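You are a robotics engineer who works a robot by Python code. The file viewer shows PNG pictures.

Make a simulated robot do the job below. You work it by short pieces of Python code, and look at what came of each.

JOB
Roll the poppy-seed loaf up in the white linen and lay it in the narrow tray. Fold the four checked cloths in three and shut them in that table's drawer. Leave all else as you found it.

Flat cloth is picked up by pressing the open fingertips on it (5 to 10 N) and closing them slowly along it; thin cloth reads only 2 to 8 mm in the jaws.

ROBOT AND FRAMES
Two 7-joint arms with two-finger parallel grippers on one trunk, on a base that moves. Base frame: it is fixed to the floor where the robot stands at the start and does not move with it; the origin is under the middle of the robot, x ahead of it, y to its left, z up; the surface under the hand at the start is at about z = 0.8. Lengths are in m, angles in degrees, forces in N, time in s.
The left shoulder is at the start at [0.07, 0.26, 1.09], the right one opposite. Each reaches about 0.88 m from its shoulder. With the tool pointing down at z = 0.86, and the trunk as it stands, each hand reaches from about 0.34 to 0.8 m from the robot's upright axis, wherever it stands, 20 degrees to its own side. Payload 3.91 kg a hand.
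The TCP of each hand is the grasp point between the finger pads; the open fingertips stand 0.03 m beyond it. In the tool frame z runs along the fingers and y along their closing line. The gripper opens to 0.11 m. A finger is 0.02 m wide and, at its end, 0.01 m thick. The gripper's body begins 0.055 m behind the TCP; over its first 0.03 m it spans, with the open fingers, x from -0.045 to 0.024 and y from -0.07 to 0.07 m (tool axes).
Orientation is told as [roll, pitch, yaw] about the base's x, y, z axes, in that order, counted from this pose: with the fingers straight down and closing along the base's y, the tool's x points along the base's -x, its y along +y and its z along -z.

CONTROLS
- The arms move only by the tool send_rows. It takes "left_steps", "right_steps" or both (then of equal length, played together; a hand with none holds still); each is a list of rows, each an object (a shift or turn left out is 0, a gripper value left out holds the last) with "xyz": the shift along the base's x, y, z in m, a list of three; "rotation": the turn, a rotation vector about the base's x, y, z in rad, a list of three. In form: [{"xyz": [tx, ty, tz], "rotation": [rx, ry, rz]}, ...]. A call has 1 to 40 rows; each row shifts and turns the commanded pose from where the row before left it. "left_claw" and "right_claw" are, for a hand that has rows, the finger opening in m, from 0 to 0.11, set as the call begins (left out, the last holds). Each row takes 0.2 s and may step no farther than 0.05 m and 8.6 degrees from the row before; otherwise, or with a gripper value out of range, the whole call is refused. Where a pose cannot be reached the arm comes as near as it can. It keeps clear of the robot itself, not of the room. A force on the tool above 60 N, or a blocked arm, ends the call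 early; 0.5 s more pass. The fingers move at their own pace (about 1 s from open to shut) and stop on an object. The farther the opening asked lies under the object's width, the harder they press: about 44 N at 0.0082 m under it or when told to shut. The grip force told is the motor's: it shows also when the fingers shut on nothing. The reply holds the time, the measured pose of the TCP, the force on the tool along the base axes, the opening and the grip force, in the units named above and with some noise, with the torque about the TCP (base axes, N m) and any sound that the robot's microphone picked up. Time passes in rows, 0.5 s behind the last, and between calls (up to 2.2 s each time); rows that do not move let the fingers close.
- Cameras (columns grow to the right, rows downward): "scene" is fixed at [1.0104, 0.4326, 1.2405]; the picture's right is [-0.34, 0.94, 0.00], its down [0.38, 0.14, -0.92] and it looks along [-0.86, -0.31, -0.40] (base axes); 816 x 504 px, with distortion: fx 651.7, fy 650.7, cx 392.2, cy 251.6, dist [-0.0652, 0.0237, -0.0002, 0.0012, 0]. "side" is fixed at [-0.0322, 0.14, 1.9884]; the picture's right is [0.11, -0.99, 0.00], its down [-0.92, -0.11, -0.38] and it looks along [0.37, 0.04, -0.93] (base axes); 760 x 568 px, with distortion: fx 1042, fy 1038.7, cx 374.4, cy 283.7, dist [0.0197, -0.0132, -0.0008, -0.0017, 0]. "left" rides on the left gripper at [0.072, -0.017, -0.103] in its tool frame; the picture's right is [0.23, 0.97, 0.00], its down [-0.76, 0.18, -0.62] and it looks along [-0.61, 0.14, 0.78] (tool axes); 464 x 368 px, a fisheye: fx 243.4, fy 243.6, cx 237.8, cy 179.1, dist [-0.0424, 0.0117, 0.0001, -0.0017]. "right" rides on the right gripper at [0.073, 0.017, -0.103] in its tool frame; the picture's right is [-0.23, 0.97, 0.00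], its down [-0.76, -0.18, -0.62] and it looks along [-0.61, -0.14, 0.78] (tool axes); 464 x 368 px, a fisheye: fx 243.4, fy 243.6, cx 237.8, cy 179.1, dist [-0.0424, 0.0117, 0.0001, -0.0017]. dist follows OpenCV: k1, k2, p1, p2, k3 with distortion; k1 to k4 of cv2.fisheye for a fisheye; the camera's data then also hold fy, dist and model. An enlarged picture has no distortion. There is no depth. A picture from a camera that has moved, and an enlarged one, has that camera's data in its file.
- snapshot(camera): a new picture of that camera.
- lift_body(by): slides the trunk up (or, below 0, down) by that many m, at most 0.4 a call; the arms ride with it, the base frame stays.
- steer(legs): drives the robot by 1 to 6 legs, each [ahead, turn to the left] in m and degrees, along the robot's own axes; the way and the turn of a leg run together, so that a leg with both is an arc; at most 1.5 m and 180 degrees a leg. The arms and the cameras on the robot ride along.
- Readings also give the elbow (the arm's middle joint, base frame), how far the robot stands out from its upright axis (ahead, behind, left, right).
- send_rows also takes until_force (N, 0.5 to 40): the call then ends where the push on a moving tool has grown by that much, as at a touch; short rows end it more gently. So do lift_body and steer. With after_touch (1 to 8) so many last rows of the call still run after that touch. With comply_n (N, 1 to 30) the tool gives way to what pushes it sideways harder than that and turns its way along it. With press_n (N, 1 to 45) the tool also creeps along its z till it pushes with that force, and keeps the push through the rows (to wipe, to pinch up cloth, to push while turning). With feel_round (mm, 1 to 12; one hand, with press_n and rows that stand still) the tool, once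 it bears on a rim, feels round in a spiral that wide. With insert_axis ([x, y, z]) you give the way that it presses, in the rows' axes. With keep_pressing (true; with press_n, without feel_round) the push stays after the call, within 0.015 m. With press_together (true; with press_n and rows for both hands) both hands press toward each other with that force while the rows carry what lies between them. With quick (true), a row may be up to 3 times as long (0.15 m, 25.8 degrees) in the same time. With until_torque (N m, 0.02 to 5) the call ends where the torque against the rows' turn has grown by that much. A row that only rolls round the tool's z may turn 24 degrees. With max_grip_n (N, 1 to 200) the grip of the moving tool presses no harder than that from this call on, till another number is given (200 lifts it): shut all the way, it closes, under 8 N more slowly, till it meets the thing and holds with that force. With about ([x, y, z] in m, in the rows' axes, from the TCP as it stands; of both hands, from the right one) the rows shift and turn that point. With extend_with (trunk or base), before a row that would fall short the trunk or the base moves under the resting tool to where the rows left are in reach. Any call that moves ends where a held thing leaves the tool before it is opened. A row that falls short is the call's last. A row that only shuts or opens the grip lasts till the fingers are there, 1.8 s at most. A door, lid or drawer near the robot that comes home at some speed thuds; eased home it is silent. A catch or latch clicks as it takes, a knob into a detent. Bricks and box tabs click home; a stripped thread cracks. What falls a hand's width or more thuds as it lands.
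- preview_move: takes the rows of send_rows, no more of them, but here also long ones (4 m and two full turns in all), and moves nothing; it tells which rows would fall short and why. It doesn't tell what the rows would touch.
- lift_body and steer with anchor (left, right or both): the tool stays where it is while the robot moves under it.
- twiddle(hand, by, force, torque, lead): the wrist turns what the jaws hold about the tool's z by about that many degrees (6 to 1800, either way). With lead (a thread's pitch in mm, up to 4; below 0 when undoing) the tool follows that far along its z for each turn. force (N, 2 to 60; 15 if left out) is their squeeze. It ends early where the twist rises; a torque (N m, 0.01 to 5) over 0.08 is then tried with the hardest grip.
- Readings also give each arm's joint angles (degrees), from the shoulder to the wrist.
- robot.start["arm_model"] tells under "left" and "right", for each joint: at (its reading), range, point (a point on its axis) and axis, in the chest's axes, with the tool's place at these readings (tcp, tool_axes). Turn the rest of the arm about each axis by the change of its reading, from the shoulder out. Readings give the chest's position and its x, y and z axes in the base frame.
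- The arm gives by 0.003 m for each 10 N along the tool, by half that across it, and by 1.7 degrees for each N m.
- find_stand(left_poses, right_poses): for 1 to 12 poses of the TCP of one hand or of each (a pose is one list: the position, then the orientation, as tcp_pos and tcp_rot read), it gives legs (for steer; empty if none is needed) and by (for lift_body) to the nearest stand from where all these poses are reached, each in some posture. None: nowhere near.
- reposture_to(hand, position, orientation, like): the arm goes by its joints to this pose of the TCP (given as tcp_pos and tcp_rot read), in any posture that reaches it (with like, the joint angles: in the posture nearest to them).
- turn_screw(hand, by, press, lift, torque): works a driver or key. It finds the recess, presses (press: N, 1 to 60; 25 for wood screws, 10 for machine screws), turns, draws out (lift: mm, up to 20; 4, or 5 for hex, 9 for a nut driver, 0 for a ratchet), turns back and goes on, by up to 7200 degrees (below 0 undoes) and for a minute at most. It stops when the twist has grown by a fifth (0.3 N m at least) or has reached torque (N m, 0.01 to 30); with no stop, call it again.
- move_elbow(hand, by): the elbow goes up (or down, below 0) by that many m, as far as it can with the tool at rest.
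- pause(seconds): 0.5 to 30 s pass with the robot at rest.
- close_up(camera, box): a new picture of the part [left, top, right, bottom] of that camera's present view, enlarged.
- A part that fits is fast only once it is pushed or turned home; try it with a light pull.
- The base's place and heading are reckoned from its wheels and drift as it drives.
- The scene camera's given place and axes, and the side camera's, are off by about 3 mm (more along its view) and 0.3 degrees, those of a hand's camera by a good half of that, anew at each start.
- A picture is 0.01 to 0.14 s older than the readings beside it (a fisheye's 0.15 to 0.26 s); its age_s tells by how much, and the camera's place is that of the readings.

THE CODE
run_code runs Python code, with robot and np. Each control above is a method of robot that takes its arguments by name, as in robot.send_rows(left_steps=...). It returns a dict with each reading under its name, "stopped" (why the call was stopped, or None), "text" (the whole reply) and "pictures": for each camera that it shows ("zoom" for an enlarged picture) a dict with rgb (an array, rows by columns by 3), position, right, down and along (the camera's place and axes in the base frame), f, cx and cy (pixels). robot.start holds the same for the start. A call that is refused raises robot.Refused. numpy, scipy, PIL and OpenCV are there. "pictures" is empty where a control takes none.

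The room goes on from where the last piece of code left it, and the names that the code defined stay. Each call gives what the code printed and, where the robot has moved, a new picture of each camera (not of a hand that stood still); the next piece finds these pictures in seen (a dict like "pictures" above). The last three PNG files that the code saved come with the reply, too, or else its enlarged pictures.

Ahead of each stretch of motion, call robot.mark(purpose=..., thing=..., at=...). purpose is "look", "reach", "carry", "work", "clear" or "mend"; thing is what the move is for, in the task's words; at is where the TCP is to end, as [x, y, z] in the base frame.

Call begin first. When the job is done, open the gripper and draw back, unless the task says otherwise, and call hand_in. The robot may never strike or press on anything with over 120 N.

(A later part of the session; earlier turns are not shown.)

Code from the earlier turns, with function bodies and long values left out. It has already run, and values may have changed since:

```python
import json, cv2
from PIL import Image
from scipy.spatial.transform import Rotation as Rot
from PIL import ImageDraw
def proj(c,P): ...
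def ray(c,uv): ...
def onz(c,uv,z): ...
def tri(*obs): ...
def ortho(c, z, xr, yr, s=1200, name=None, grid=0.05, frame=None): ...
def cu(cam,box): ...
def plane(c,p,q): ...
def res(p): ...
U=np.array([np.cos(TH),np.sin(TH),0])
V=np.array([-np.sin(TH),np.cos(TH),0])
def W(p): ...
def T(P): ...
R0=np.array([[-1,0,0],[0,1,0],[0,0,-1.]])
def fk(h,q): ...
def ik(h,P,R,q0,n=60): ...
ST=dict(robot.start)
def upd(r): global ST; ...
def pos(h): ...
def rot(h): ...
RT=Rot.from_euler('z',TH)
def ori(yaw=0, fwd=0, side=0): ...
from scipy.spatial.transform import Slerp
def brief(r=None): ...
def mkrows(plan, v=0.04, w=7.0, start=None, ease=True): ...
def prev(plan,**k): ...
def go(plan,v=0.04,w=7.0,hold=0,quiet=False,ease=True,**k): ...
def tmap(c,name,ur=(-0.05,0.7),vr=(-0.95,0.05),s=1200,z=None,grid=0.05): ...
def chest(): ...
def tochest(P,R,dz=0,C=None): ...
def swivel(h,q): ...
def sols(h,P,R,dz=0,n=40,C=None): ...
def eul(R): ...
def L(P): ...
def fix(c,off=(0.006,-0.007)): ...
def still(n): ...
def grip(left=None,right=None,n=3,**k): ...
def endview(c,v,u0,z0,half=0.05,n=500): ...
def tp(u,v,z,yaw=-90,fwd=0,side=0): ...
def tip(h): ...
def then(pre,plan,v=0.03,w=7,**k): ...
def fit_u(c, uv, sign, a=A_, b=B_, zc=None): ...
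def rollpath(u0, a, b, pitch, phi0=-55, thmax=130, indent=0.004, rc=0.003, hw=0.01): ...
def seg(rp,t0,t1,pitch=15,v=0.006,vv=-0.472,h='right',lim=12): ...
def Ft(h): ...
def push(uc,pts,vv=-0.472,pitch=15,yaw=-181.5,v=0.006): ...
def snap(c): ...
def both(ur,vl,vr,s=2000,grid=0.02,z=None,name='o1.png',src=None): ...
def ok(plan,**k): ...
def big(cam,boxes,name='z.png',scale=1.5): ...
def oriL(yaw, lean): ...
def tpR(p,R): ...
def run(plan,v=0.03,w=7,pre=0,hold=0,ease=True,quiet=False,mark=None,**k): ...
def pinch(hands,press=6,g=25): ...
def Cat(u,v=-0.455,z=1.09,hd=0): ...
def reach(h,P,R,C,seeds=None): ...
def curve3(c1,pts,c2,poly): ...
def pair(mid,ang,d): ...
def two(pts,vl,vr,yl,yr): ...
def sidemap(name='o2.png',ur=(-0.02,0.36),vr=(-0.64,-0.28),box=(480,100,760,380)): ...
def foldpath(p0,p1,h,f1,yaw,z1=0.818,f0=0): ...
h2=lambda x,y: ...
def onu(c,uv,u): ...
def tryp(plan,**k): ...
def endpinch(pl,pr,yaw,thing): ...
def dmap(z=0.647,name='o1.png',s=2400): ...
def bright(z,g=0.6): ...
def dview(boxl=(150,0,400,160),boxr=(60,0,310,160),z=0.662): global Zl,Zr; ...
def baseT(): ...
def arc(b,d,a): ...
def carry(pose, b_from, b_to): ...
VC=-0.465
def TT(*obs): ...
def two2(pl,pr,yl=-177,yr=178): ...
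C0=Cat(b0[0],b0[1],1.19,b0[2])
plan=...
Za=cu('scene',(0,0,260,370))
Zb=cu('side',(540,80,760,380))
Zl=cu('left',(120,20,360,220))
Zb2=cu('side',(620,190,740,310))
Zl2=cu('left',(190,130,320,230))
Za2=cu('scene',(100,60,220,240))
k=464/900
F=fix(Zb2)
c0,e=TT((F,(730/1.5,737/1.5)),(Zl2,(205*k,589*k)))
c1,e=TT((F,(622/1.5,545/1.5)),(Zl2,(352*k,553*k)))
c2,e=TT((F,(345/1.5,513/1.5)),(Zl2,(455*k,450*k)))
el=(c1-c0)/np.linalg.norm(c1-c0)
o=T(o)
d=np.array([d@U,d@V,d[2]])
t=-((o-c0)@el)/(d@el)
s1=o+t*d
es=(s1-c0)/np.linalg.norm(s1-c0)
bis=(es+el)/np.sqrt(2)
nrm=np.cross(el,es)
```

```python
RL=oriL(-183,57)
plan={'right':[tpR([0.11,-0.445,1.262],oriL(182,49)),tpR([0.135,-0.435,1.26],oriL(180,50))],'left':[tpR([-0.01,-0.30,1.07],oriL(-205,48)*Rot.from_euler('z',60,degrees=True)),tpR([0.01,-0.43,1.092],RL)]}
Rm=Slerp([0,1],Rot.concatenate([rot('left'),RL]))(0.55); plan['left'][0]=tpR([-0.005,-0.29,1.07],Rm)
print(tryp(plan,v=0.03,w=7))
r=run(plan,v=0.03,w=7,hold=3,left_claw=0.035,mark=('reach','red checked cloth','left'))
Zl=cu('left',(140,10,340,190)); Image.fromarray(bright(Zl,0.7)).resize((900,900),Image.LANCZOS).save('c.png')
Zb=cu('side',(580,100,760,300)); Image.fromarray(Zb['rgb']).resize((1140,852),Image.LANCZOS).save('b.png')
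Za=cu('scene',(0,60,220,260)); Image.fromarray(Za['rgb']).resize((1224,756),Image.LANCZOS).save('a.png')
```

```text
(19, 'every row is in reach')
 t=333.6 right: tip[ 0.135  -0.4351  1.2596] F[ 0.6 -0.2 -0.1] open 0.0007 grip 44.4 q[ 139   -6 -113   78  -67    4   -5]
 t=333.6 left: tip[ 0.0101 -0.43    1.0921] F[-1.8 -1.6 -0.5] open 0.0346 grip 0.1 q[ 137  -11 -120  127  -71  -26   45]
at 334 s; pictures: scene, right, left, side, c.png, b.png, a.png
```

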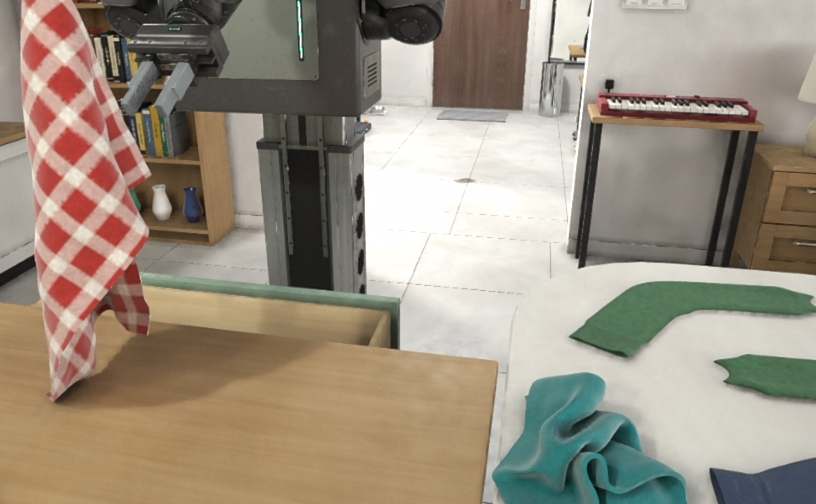

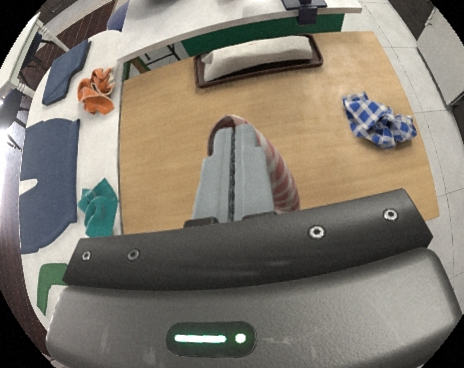

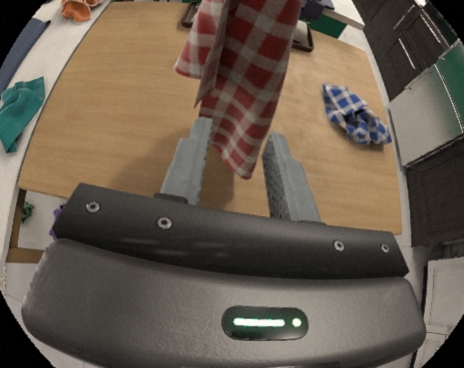

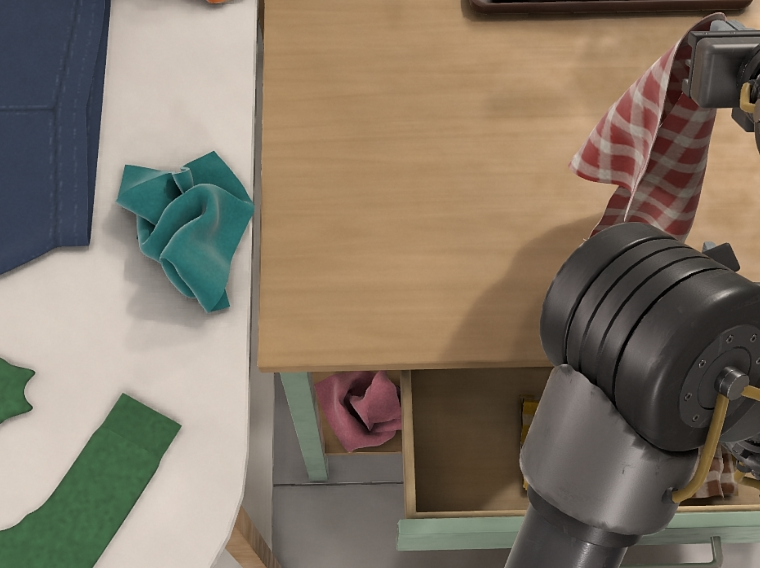

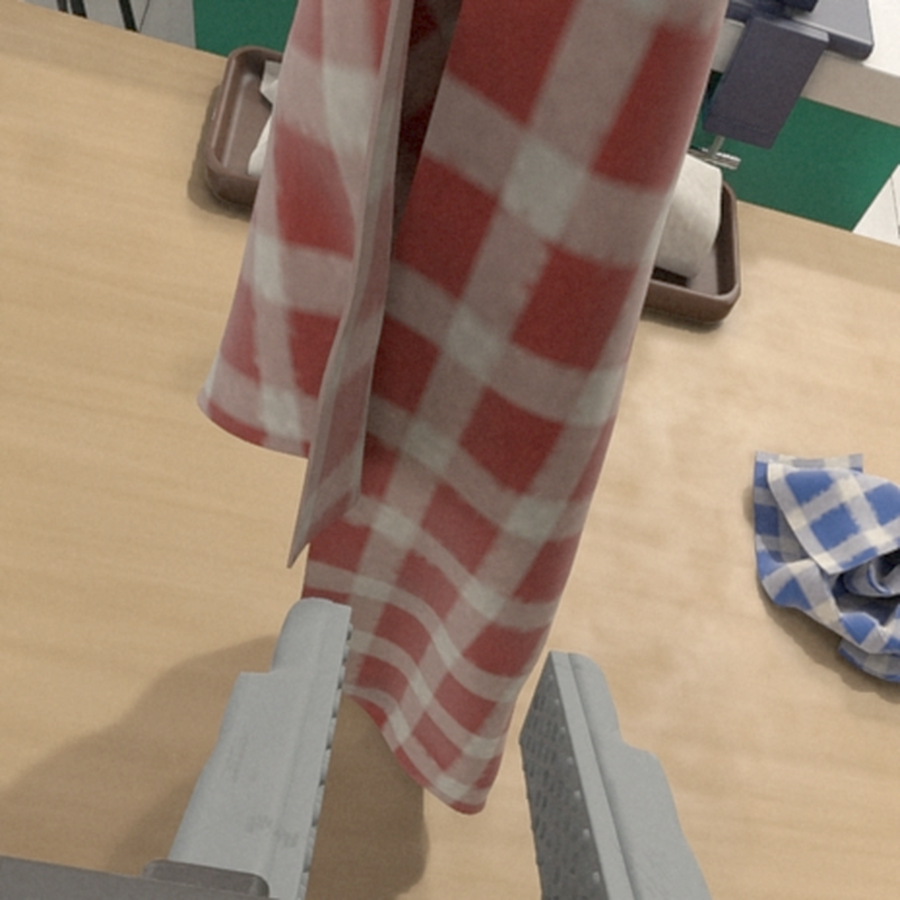

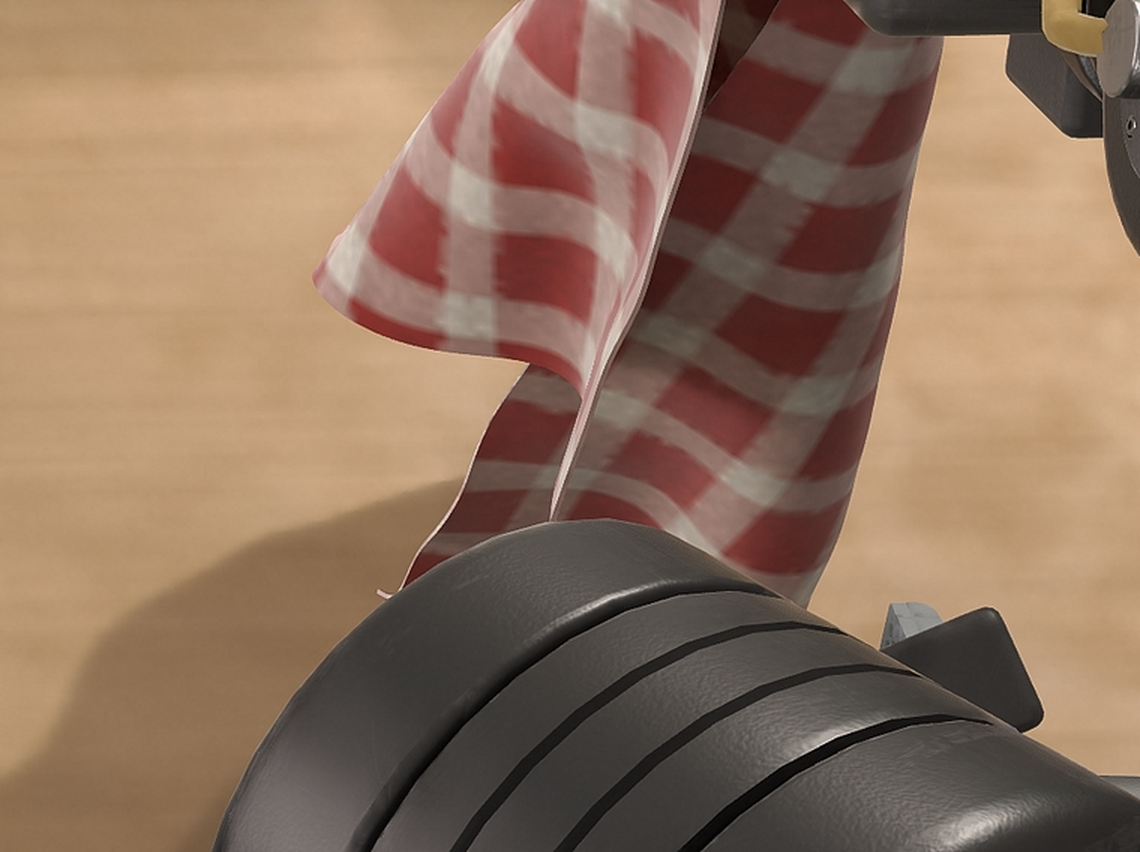

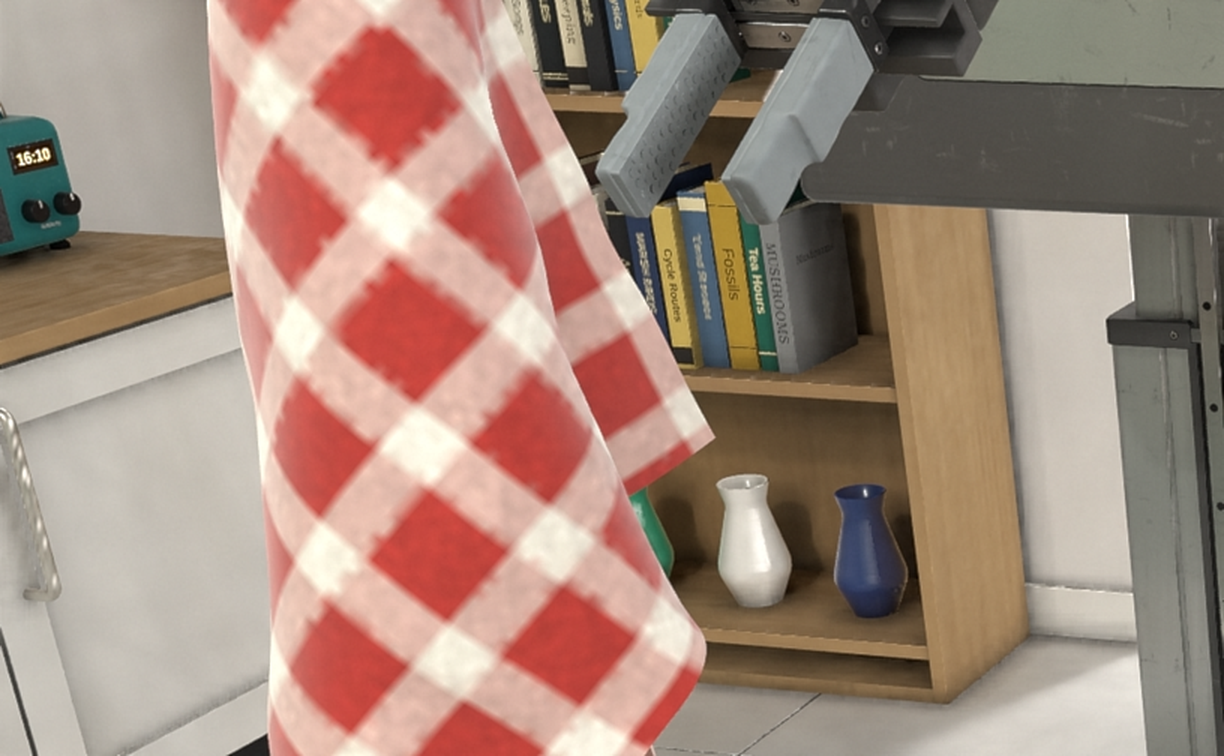

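```python
k=464/900
print(TT((fix(Za),(715/1.5,438/1.5)),(Zl,(290*k,569*k))),TT((Za,(715/1.5,438/1.5)),(Zl,(290*k,569*k))))
print(TT((fix(Za),(628/1.5,493/1.5)),(Zl,(356*k,500*k))))
print(TT((fix(Za),(610/1.5,235/1.5)),(Zl,(343*k,335*k))))
print('fingers',proj(Za,W(tip('left')))*1.5,proj(fix(Za),W(tip('left')))*1.5)
Zl=cu('left',(140,10,340,190)); Za=cu('scene',(0,60,220,260))
Image.fromarray(bright(Zl,0.7)).resize((900,900),Image.LANCZOS).save('c.png');Image.fromarray(Za['rgb']).resize((1224,756),Image.LANCZOS).save('a.png')
```

```text
(array([ 0.0705, -0.3986,  1.0301]), [0.0022, 0.0022]) (array([ 0.067 , -0.3951,  1.0313]), [0.0022, 0.0022])
(array([ 0.1018, -0.4119,  1.0222]), [0.0002, 0.0002])
(array([ 0.0891, -0.4075,  1.0935]), [0.0044, 0.0044])
fingers [675.5991 192.2114] [706.1793 189.4563]
at 334 s; pictures: c.png, a.png
```

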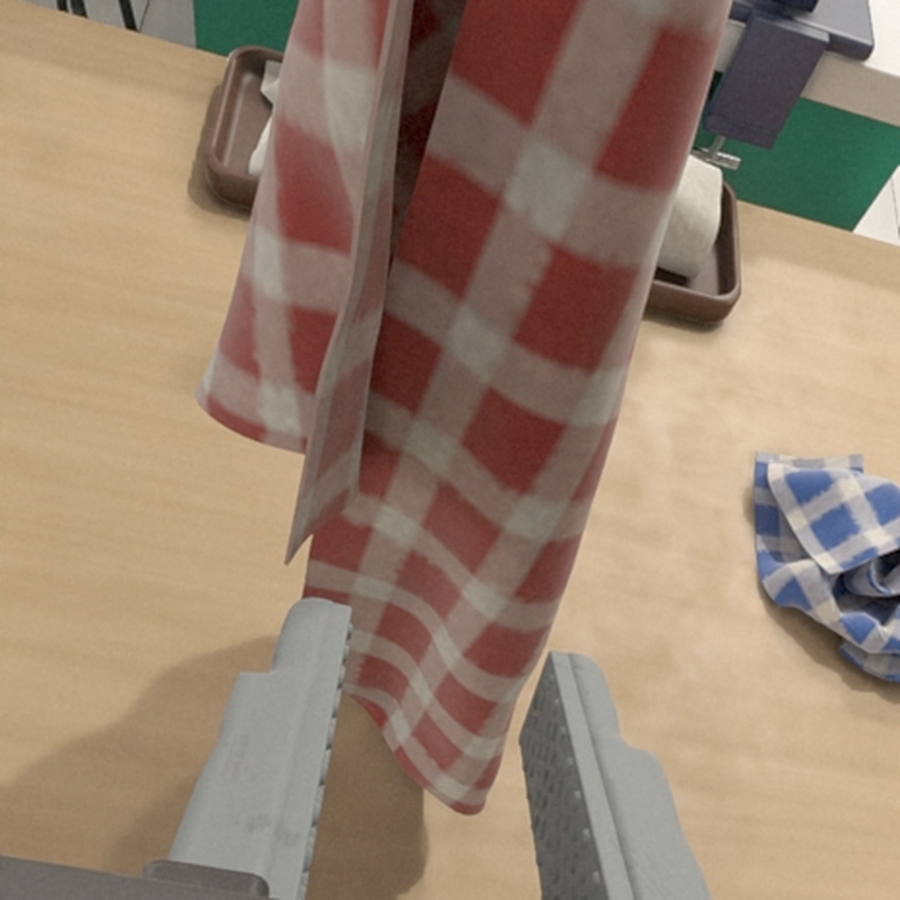

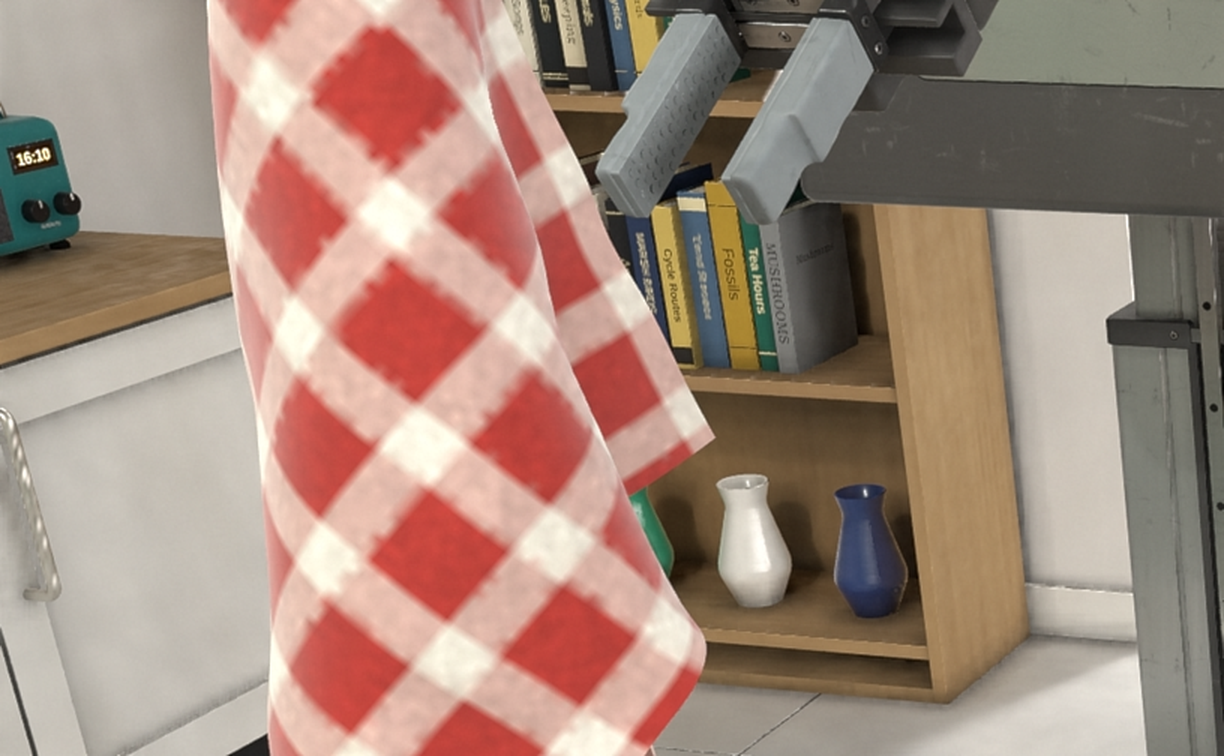

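```python
RL=oriL(-200,65); ax=(RT.inv().as_matrix()@RL.as_matrix()@R0)[:,2]; tg=np.array([0.095,-0.4075,1.040]); print(ax)
r=run({'left':[tpR(tg-0.05*ax,RL),tpR(tg,RL)]},v=[0.02,0.012],w=6,left_claw=0.028,mark=('reach','red checked cloth'))
Zl=cu('left',(160,40,320,200)); Za=cu('scene',(40,100,200,240))
Image.fromarray(bright(Zl,0.7)).resize((900,900),Image.LANCZOS).save('c.png');Image.fromarray(Za['rgb']).resize((1224,756),Image.LANCZOS).save('a.png')
```

```text
[ 0.8517 -0.31   -0.4226]
 t=336.3 left: tip[ 0.0948 -0.407   1.04  ] F[-2.2 -1.5  0.4] open 0.0286 grip 0.1 q[ 114   15 -122  121  -44  -55  -15]
at 336 s; pictures: scene, left, side, c.png, a.png
```

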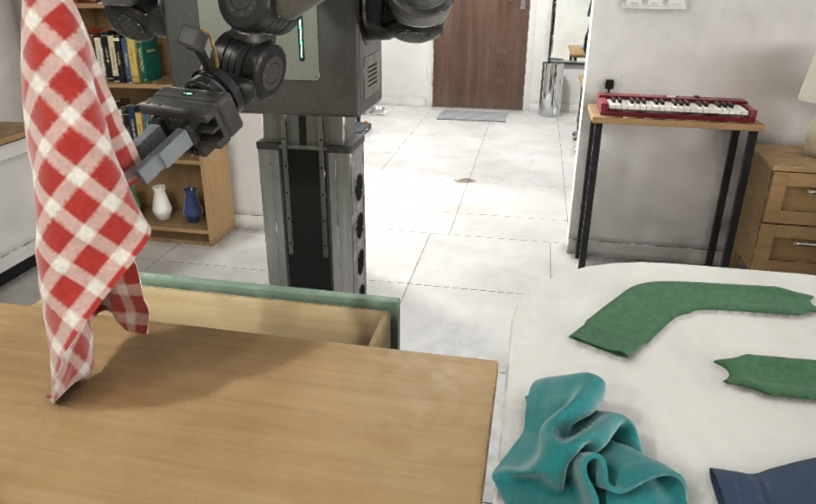

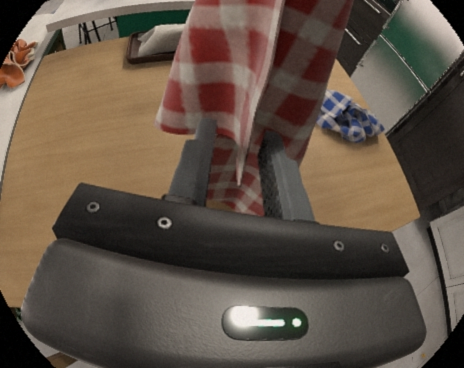

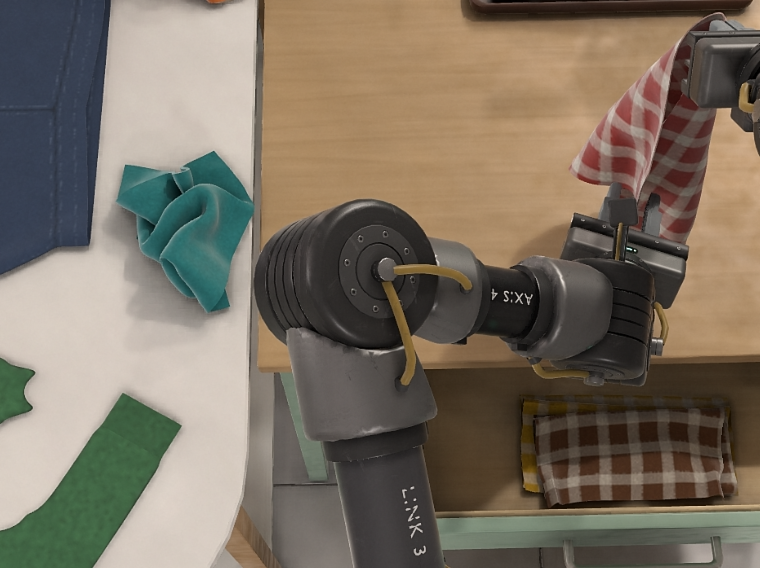

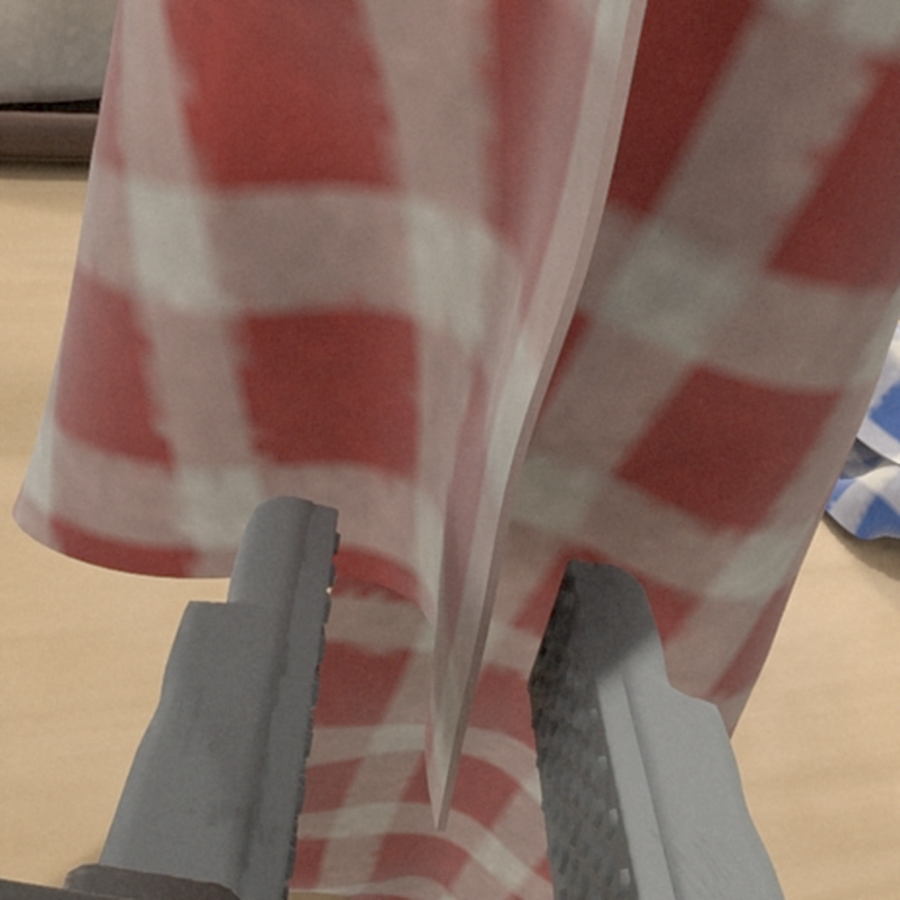

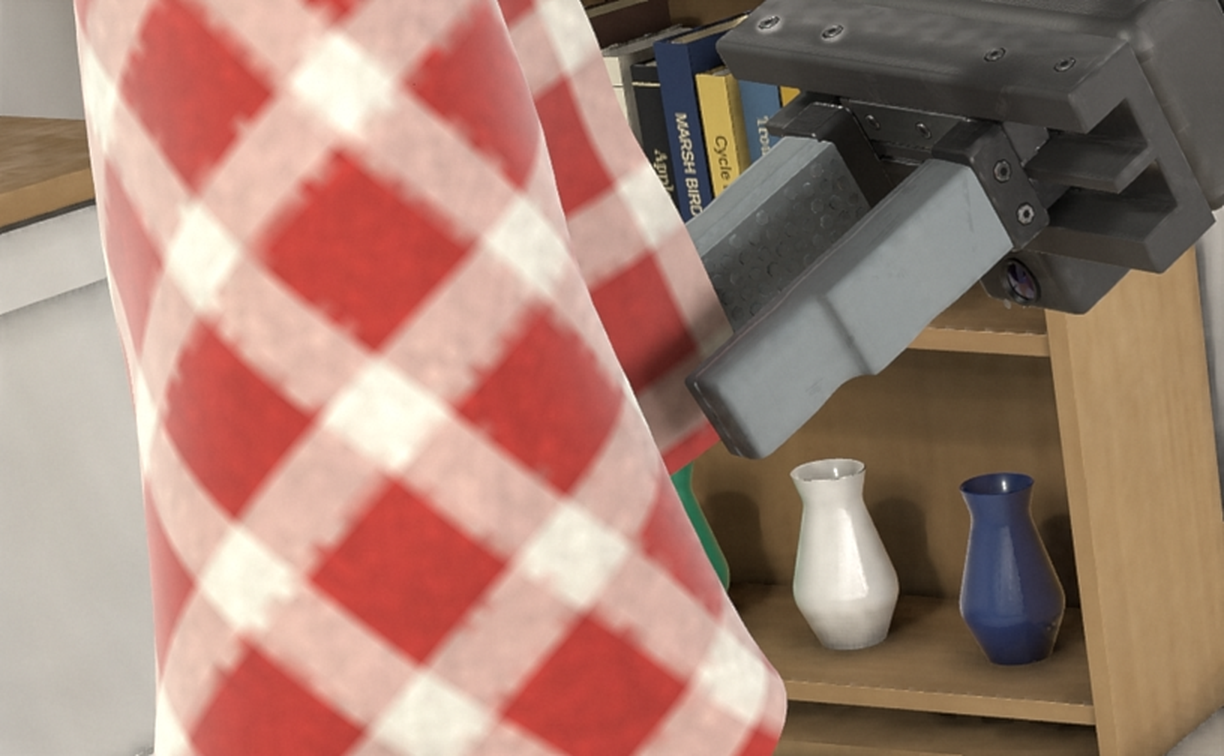

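```python
robot.mark(purpose='work',thing='red checked cloth',at=L(pos('left')))
r=upd(robot.send_rows(left_steps=still(2),left_claw=0.0,max_grip_n=25)); print(ST['left_opening'],ST['left_grasp_force'])
def swing(mid1,d1,RL1,RR1,n=5):
    a,b=tip('left'),tip('right'); m0=(a+b)/2; d0=np.linalg.norm(b-a); e0=(b-a)/d0; e1=np.array([0,-1.,0]); om=np.arccos(e0@e1)
    sl=Slerp([0,1],Rot.concatenate([rot('left'),RL1])); sr=Slerp([0,1],Rot.concatenate([rot('right'),RR1])); P={'left':[],'right':[]}
    for s in np.linspace(0,1,n+1)[1:]:
        e=(np.sin((1-s)*om)*e0+np.sin(s*om)*e1)/np.sin(om); d=d0+(d1-d0)*s-0.012*np.sin(np.pi*s); m=m0+(np.array(mid1)-m0)*s
        P['left'].append(tpR(m-e*d/2,sl(s))); P['right'].append(tpR(m+e*d/2,sr(s)))
    return P
plan=swing([0.045,-0.465,1.19],0.22,oriL(-268,32),oriL(268,42))
print(tryp(plan,v=0.025,w=6))
if ST['left_opening']>0.0003: r=run(plan,v=0.025,w=6,hold=2,mark=('work','red checked cloth'))
Za=cu('scene',(0,0,280,380)); Image.fromarray(Za['rgb']).resize((1632,1008),Image.LANCZOS).save('a.png')
```

```text
0.0019 26.9
(16, 'every row is in reach')
 t=342.6 left: tip[ 0.0445 -0.3551  1.19  ] F[-1.2 -0.5  0.9] open 0.0019 grip 26.9 q[ 135   24 -124   88  -36   51  -91]
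 t=342.6 right: tip[ 0.0445 -0.5754  1.1907] F[0.1 0.9 0.2] open 0.0007 grip 43.7 q[ 130   35 -118   91  -35   49  -94]
at 343 s; pictures: scene, right, left, side, a.png
```

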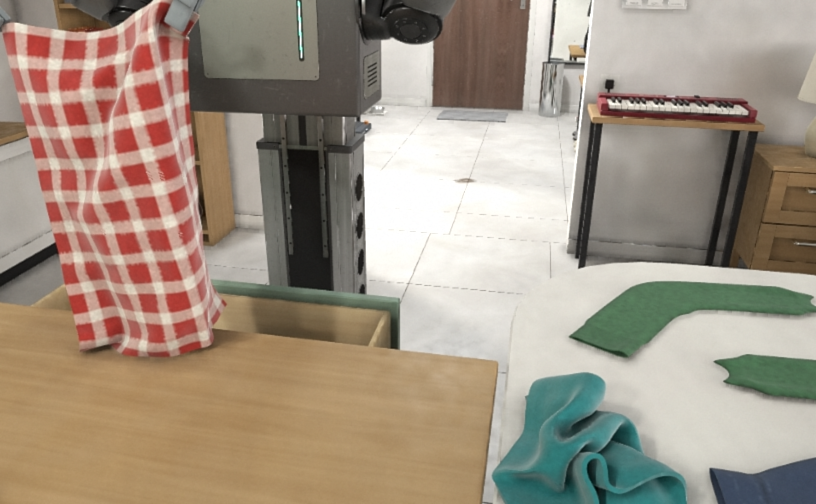

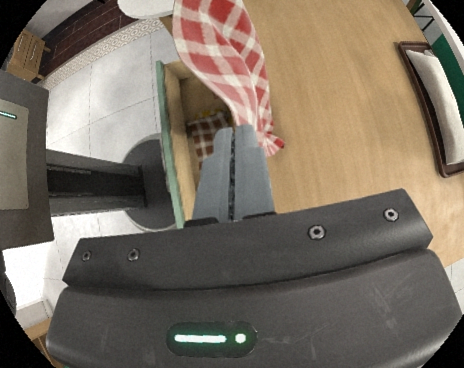

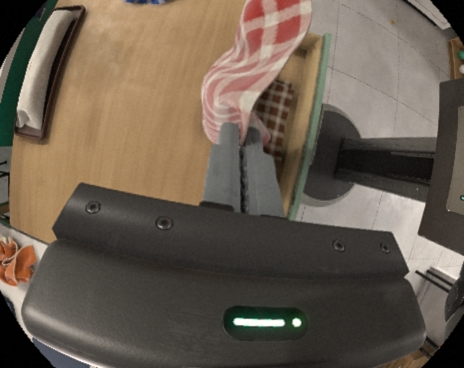

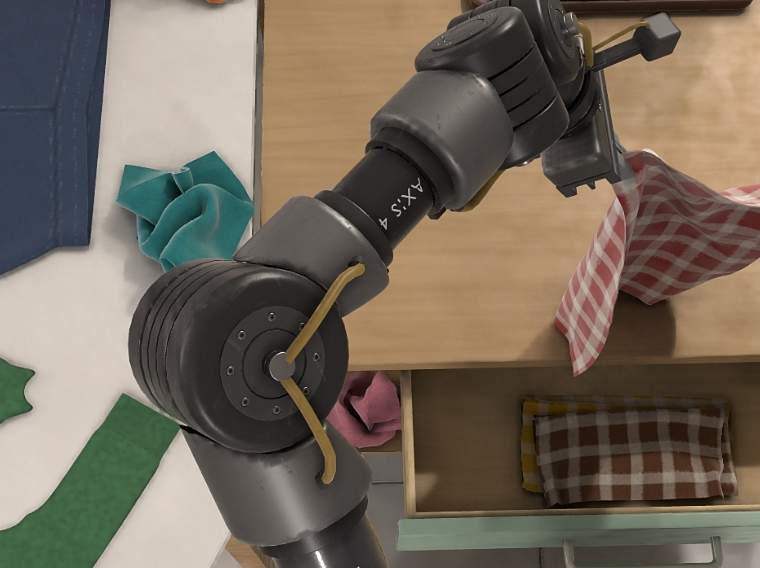

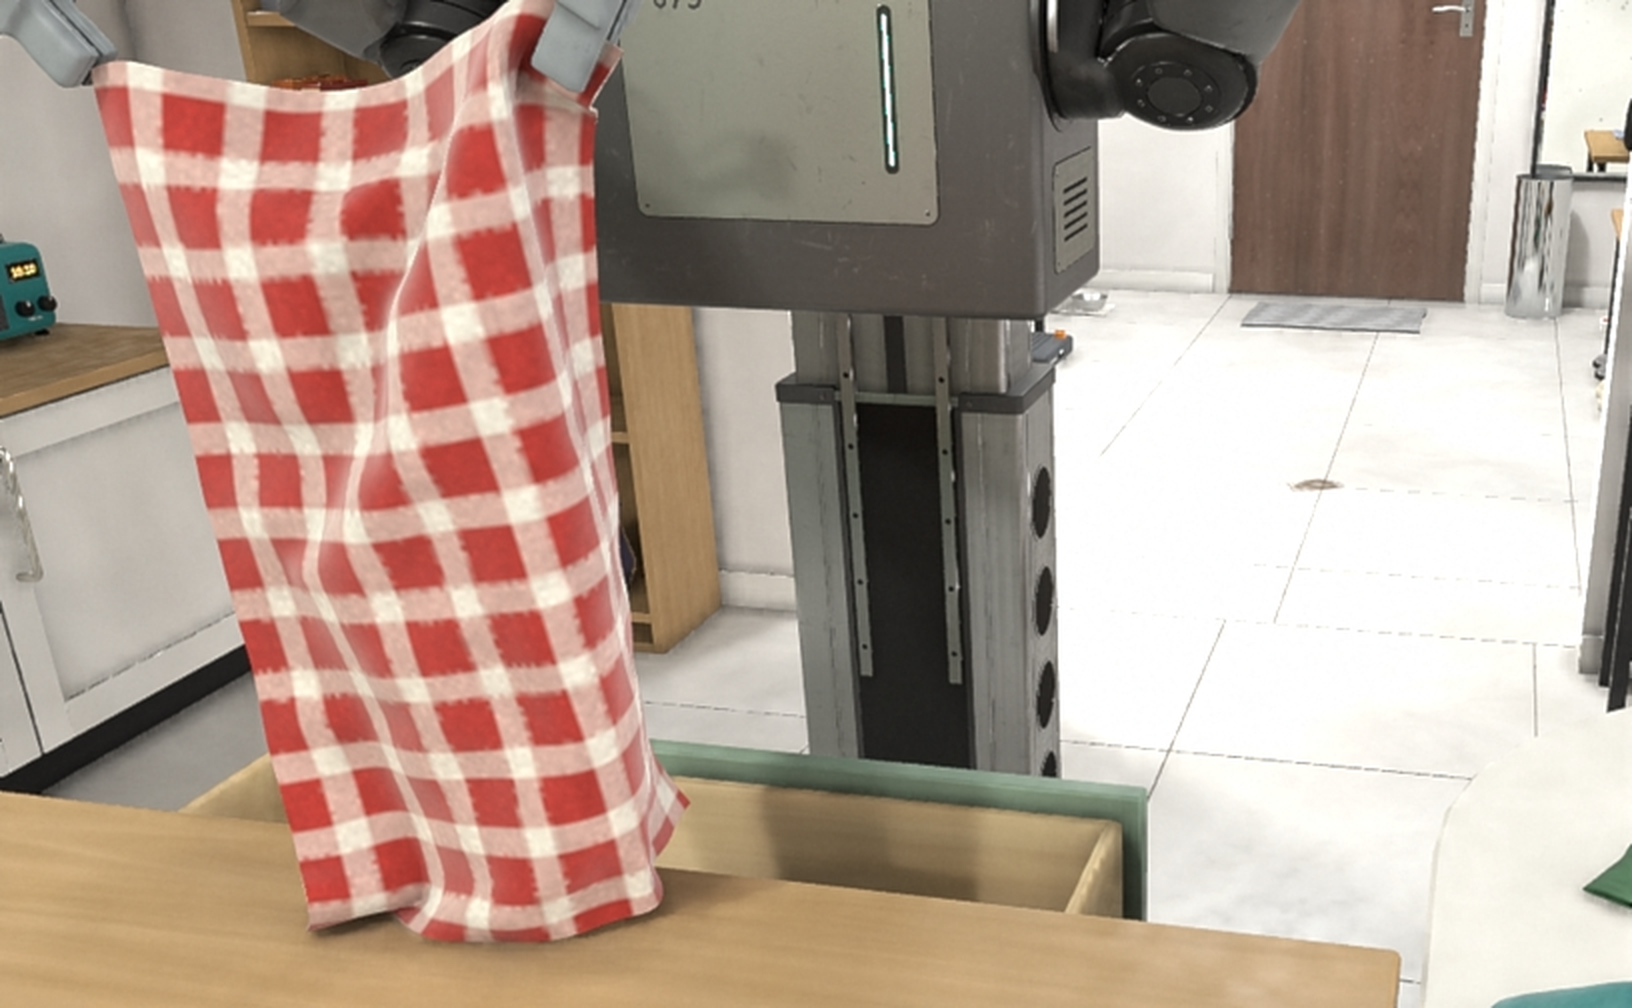

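```python
Za=cu('scene',(0,0,60,60)); Zb=cu('scene',(140,0,210,60)); Zr=cu('right',(170,60,300,180))
Image.fromarray(np.vstack([Za['rgb'],Zb['rgb']])).save('a.png'); Image.fromarray(Zr['rgb']).resize((900,900),Image.LANCZOS).save('b.png')
Zc=cu('scene',(0,0,280,380))
def frontmap(c,u,vr,zr,s=2000,name='c.png'):
    vv=vr[0]+(np.arange(int((vr[1]-vr[0])*s))+.5)/s; zz=zr[1]-(np.arange(int((zr[1]-zr[0])*s))+.5)/s
    ZZ,VV=np.meshgrid(zz,vv,indexing='ij'); uv=proj(c,W(np.stack([np.full_like(VV,u),VV,ZZ],-1))).astype(np.float32)
    im=Image.fromarray(cv2.remap(c['rgb'],uv[...,0],uv[...,1],cv2.INTER_CUBIC)); d=ImageDraw.Draw(im,'RGBA')
    for z in np.arange(np.ceil(zr[0]/.04)*.04,zr[1],.04): y=(zr[1]-z)*s; d.line([(0,y),(im.width,y)],fill=(0,255,255,90)); d.text((2,y),f'{z:.2f}',fill=(0,0,255,255))
    for v in np.arange(np.ceil(vr[0]/.04)*.04,vr[1],.04): x=(v-vr[0])*s; d.line([(x,0),(x,im.height)],fill=(0,255,255,90)); d.text((x+2,2),f'{v:.2f}',fill=(0,0,255,255))
    im.save(name)
frontmap(Zc,0.05,(-0.64,-0.28),(0.76,1.24))
```

```text
at 345 s; pictures: a.png, b.png, c.png
```

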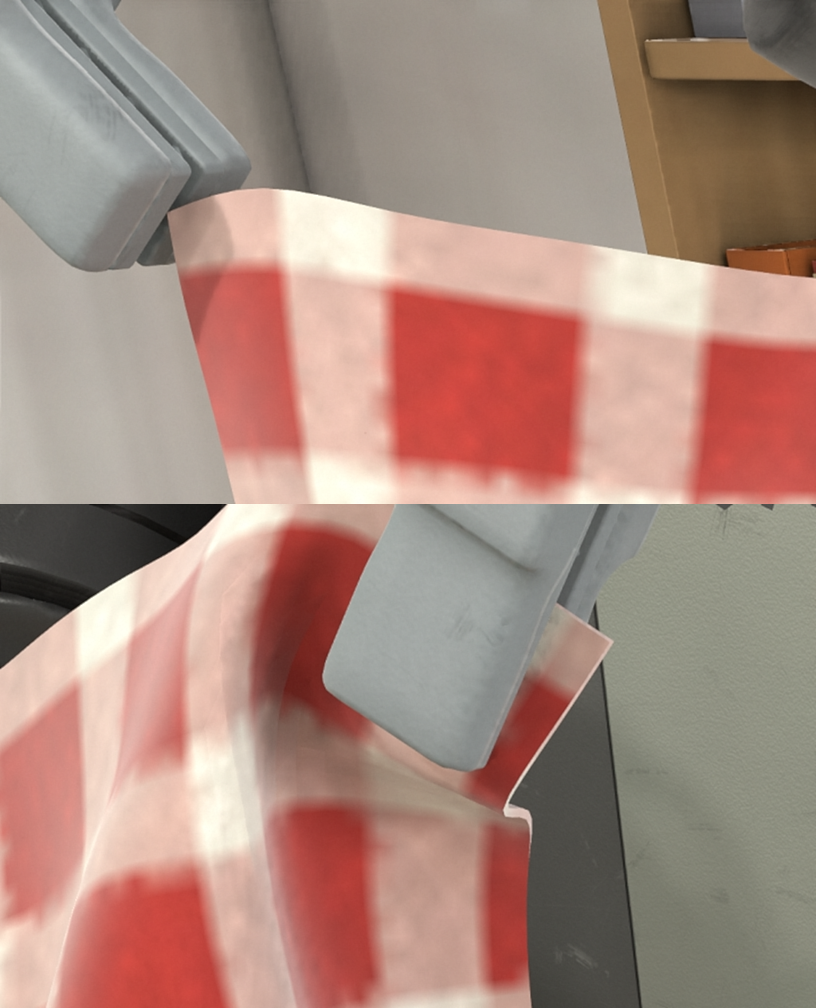

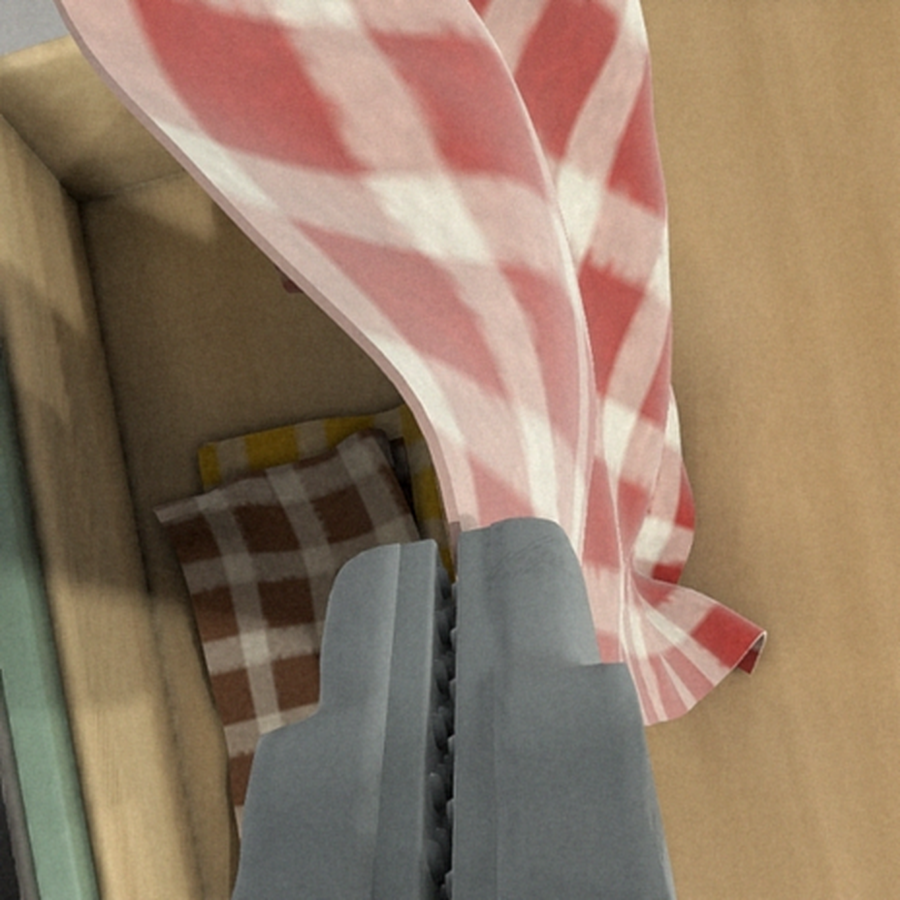

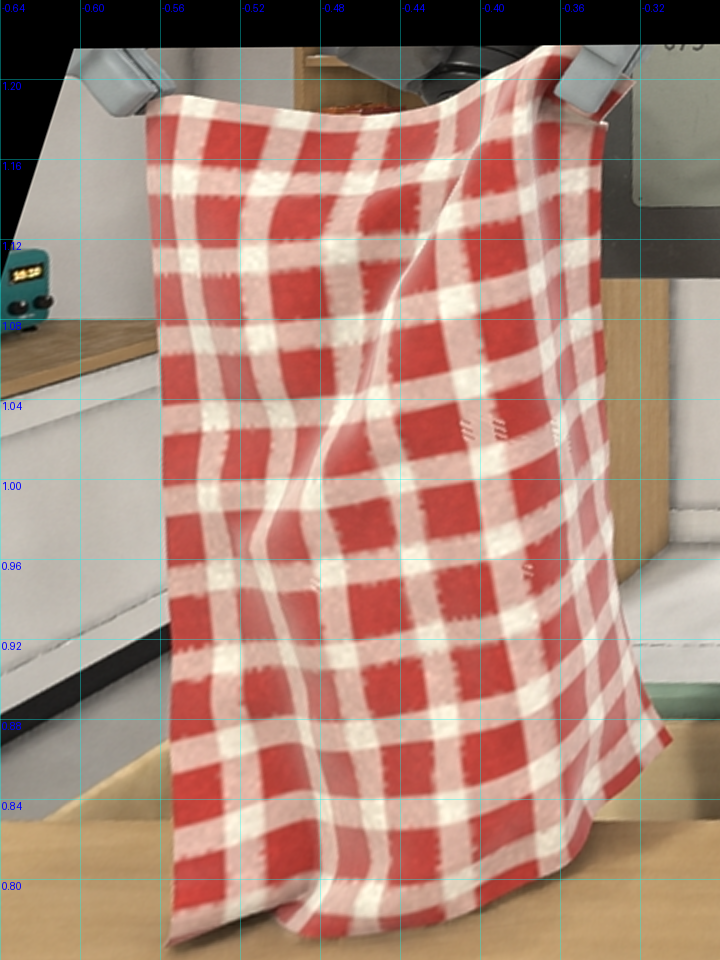

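```python
vl,vr=VC+0.122,VC-0.134
def oriF(yaw,lean,fwd=0): return RT*Rot.from_euler('y',-fwd,degrees=True)*RT.inv()*oriL(yaw,lean)
plan={'left':[tpR([0.0,vl-0.004,1.18],oriL(-270,24)),tpR([-0.035,vl,1.15],oriL(-270,14)),tpR([-0.022,vl,1.085],oriL(-270,4))],
      'right':[tpR([0.0,vr+0.008,1.20],oriL(270,40)),tpR([-0.035,vr,1.18],oriL(270,36)),tpR([-0.022,vr,1.117],oriL(270,30))]}
r=run(plan,v=0.018,w=5,hold=2,mark=('carry','red checked cloth'))
Zc=cu('scene',(0,40,300,350)); frontmap(Zc,-0.02,(-0.66,-0.28),(0.72,1.16),name='a.png')
Zb=cu('side',(500,300,760,510)); Image.fromarray(bright(Zb,0.7)).resize((1140,852),Image.LANCZOS).save('b.png')
```

```text
t=347.4 left: tip[-0.0221 -0.3429  1.0845] F[-0.5  0.1 -0.1] open 0.0019 grip 26.4 q[ 137   12 -128  104  -49   38  -88]
 t=347.4 right: tip[-0.0225 -0.5985  1.1164] F[0.3 0.7 0.5] open 0.0007 grip 44.2 q[ 134   37 -122  109  -40   38  -94]
at 348 s; pictures: scene, right, left, side, a.png, b.png
```

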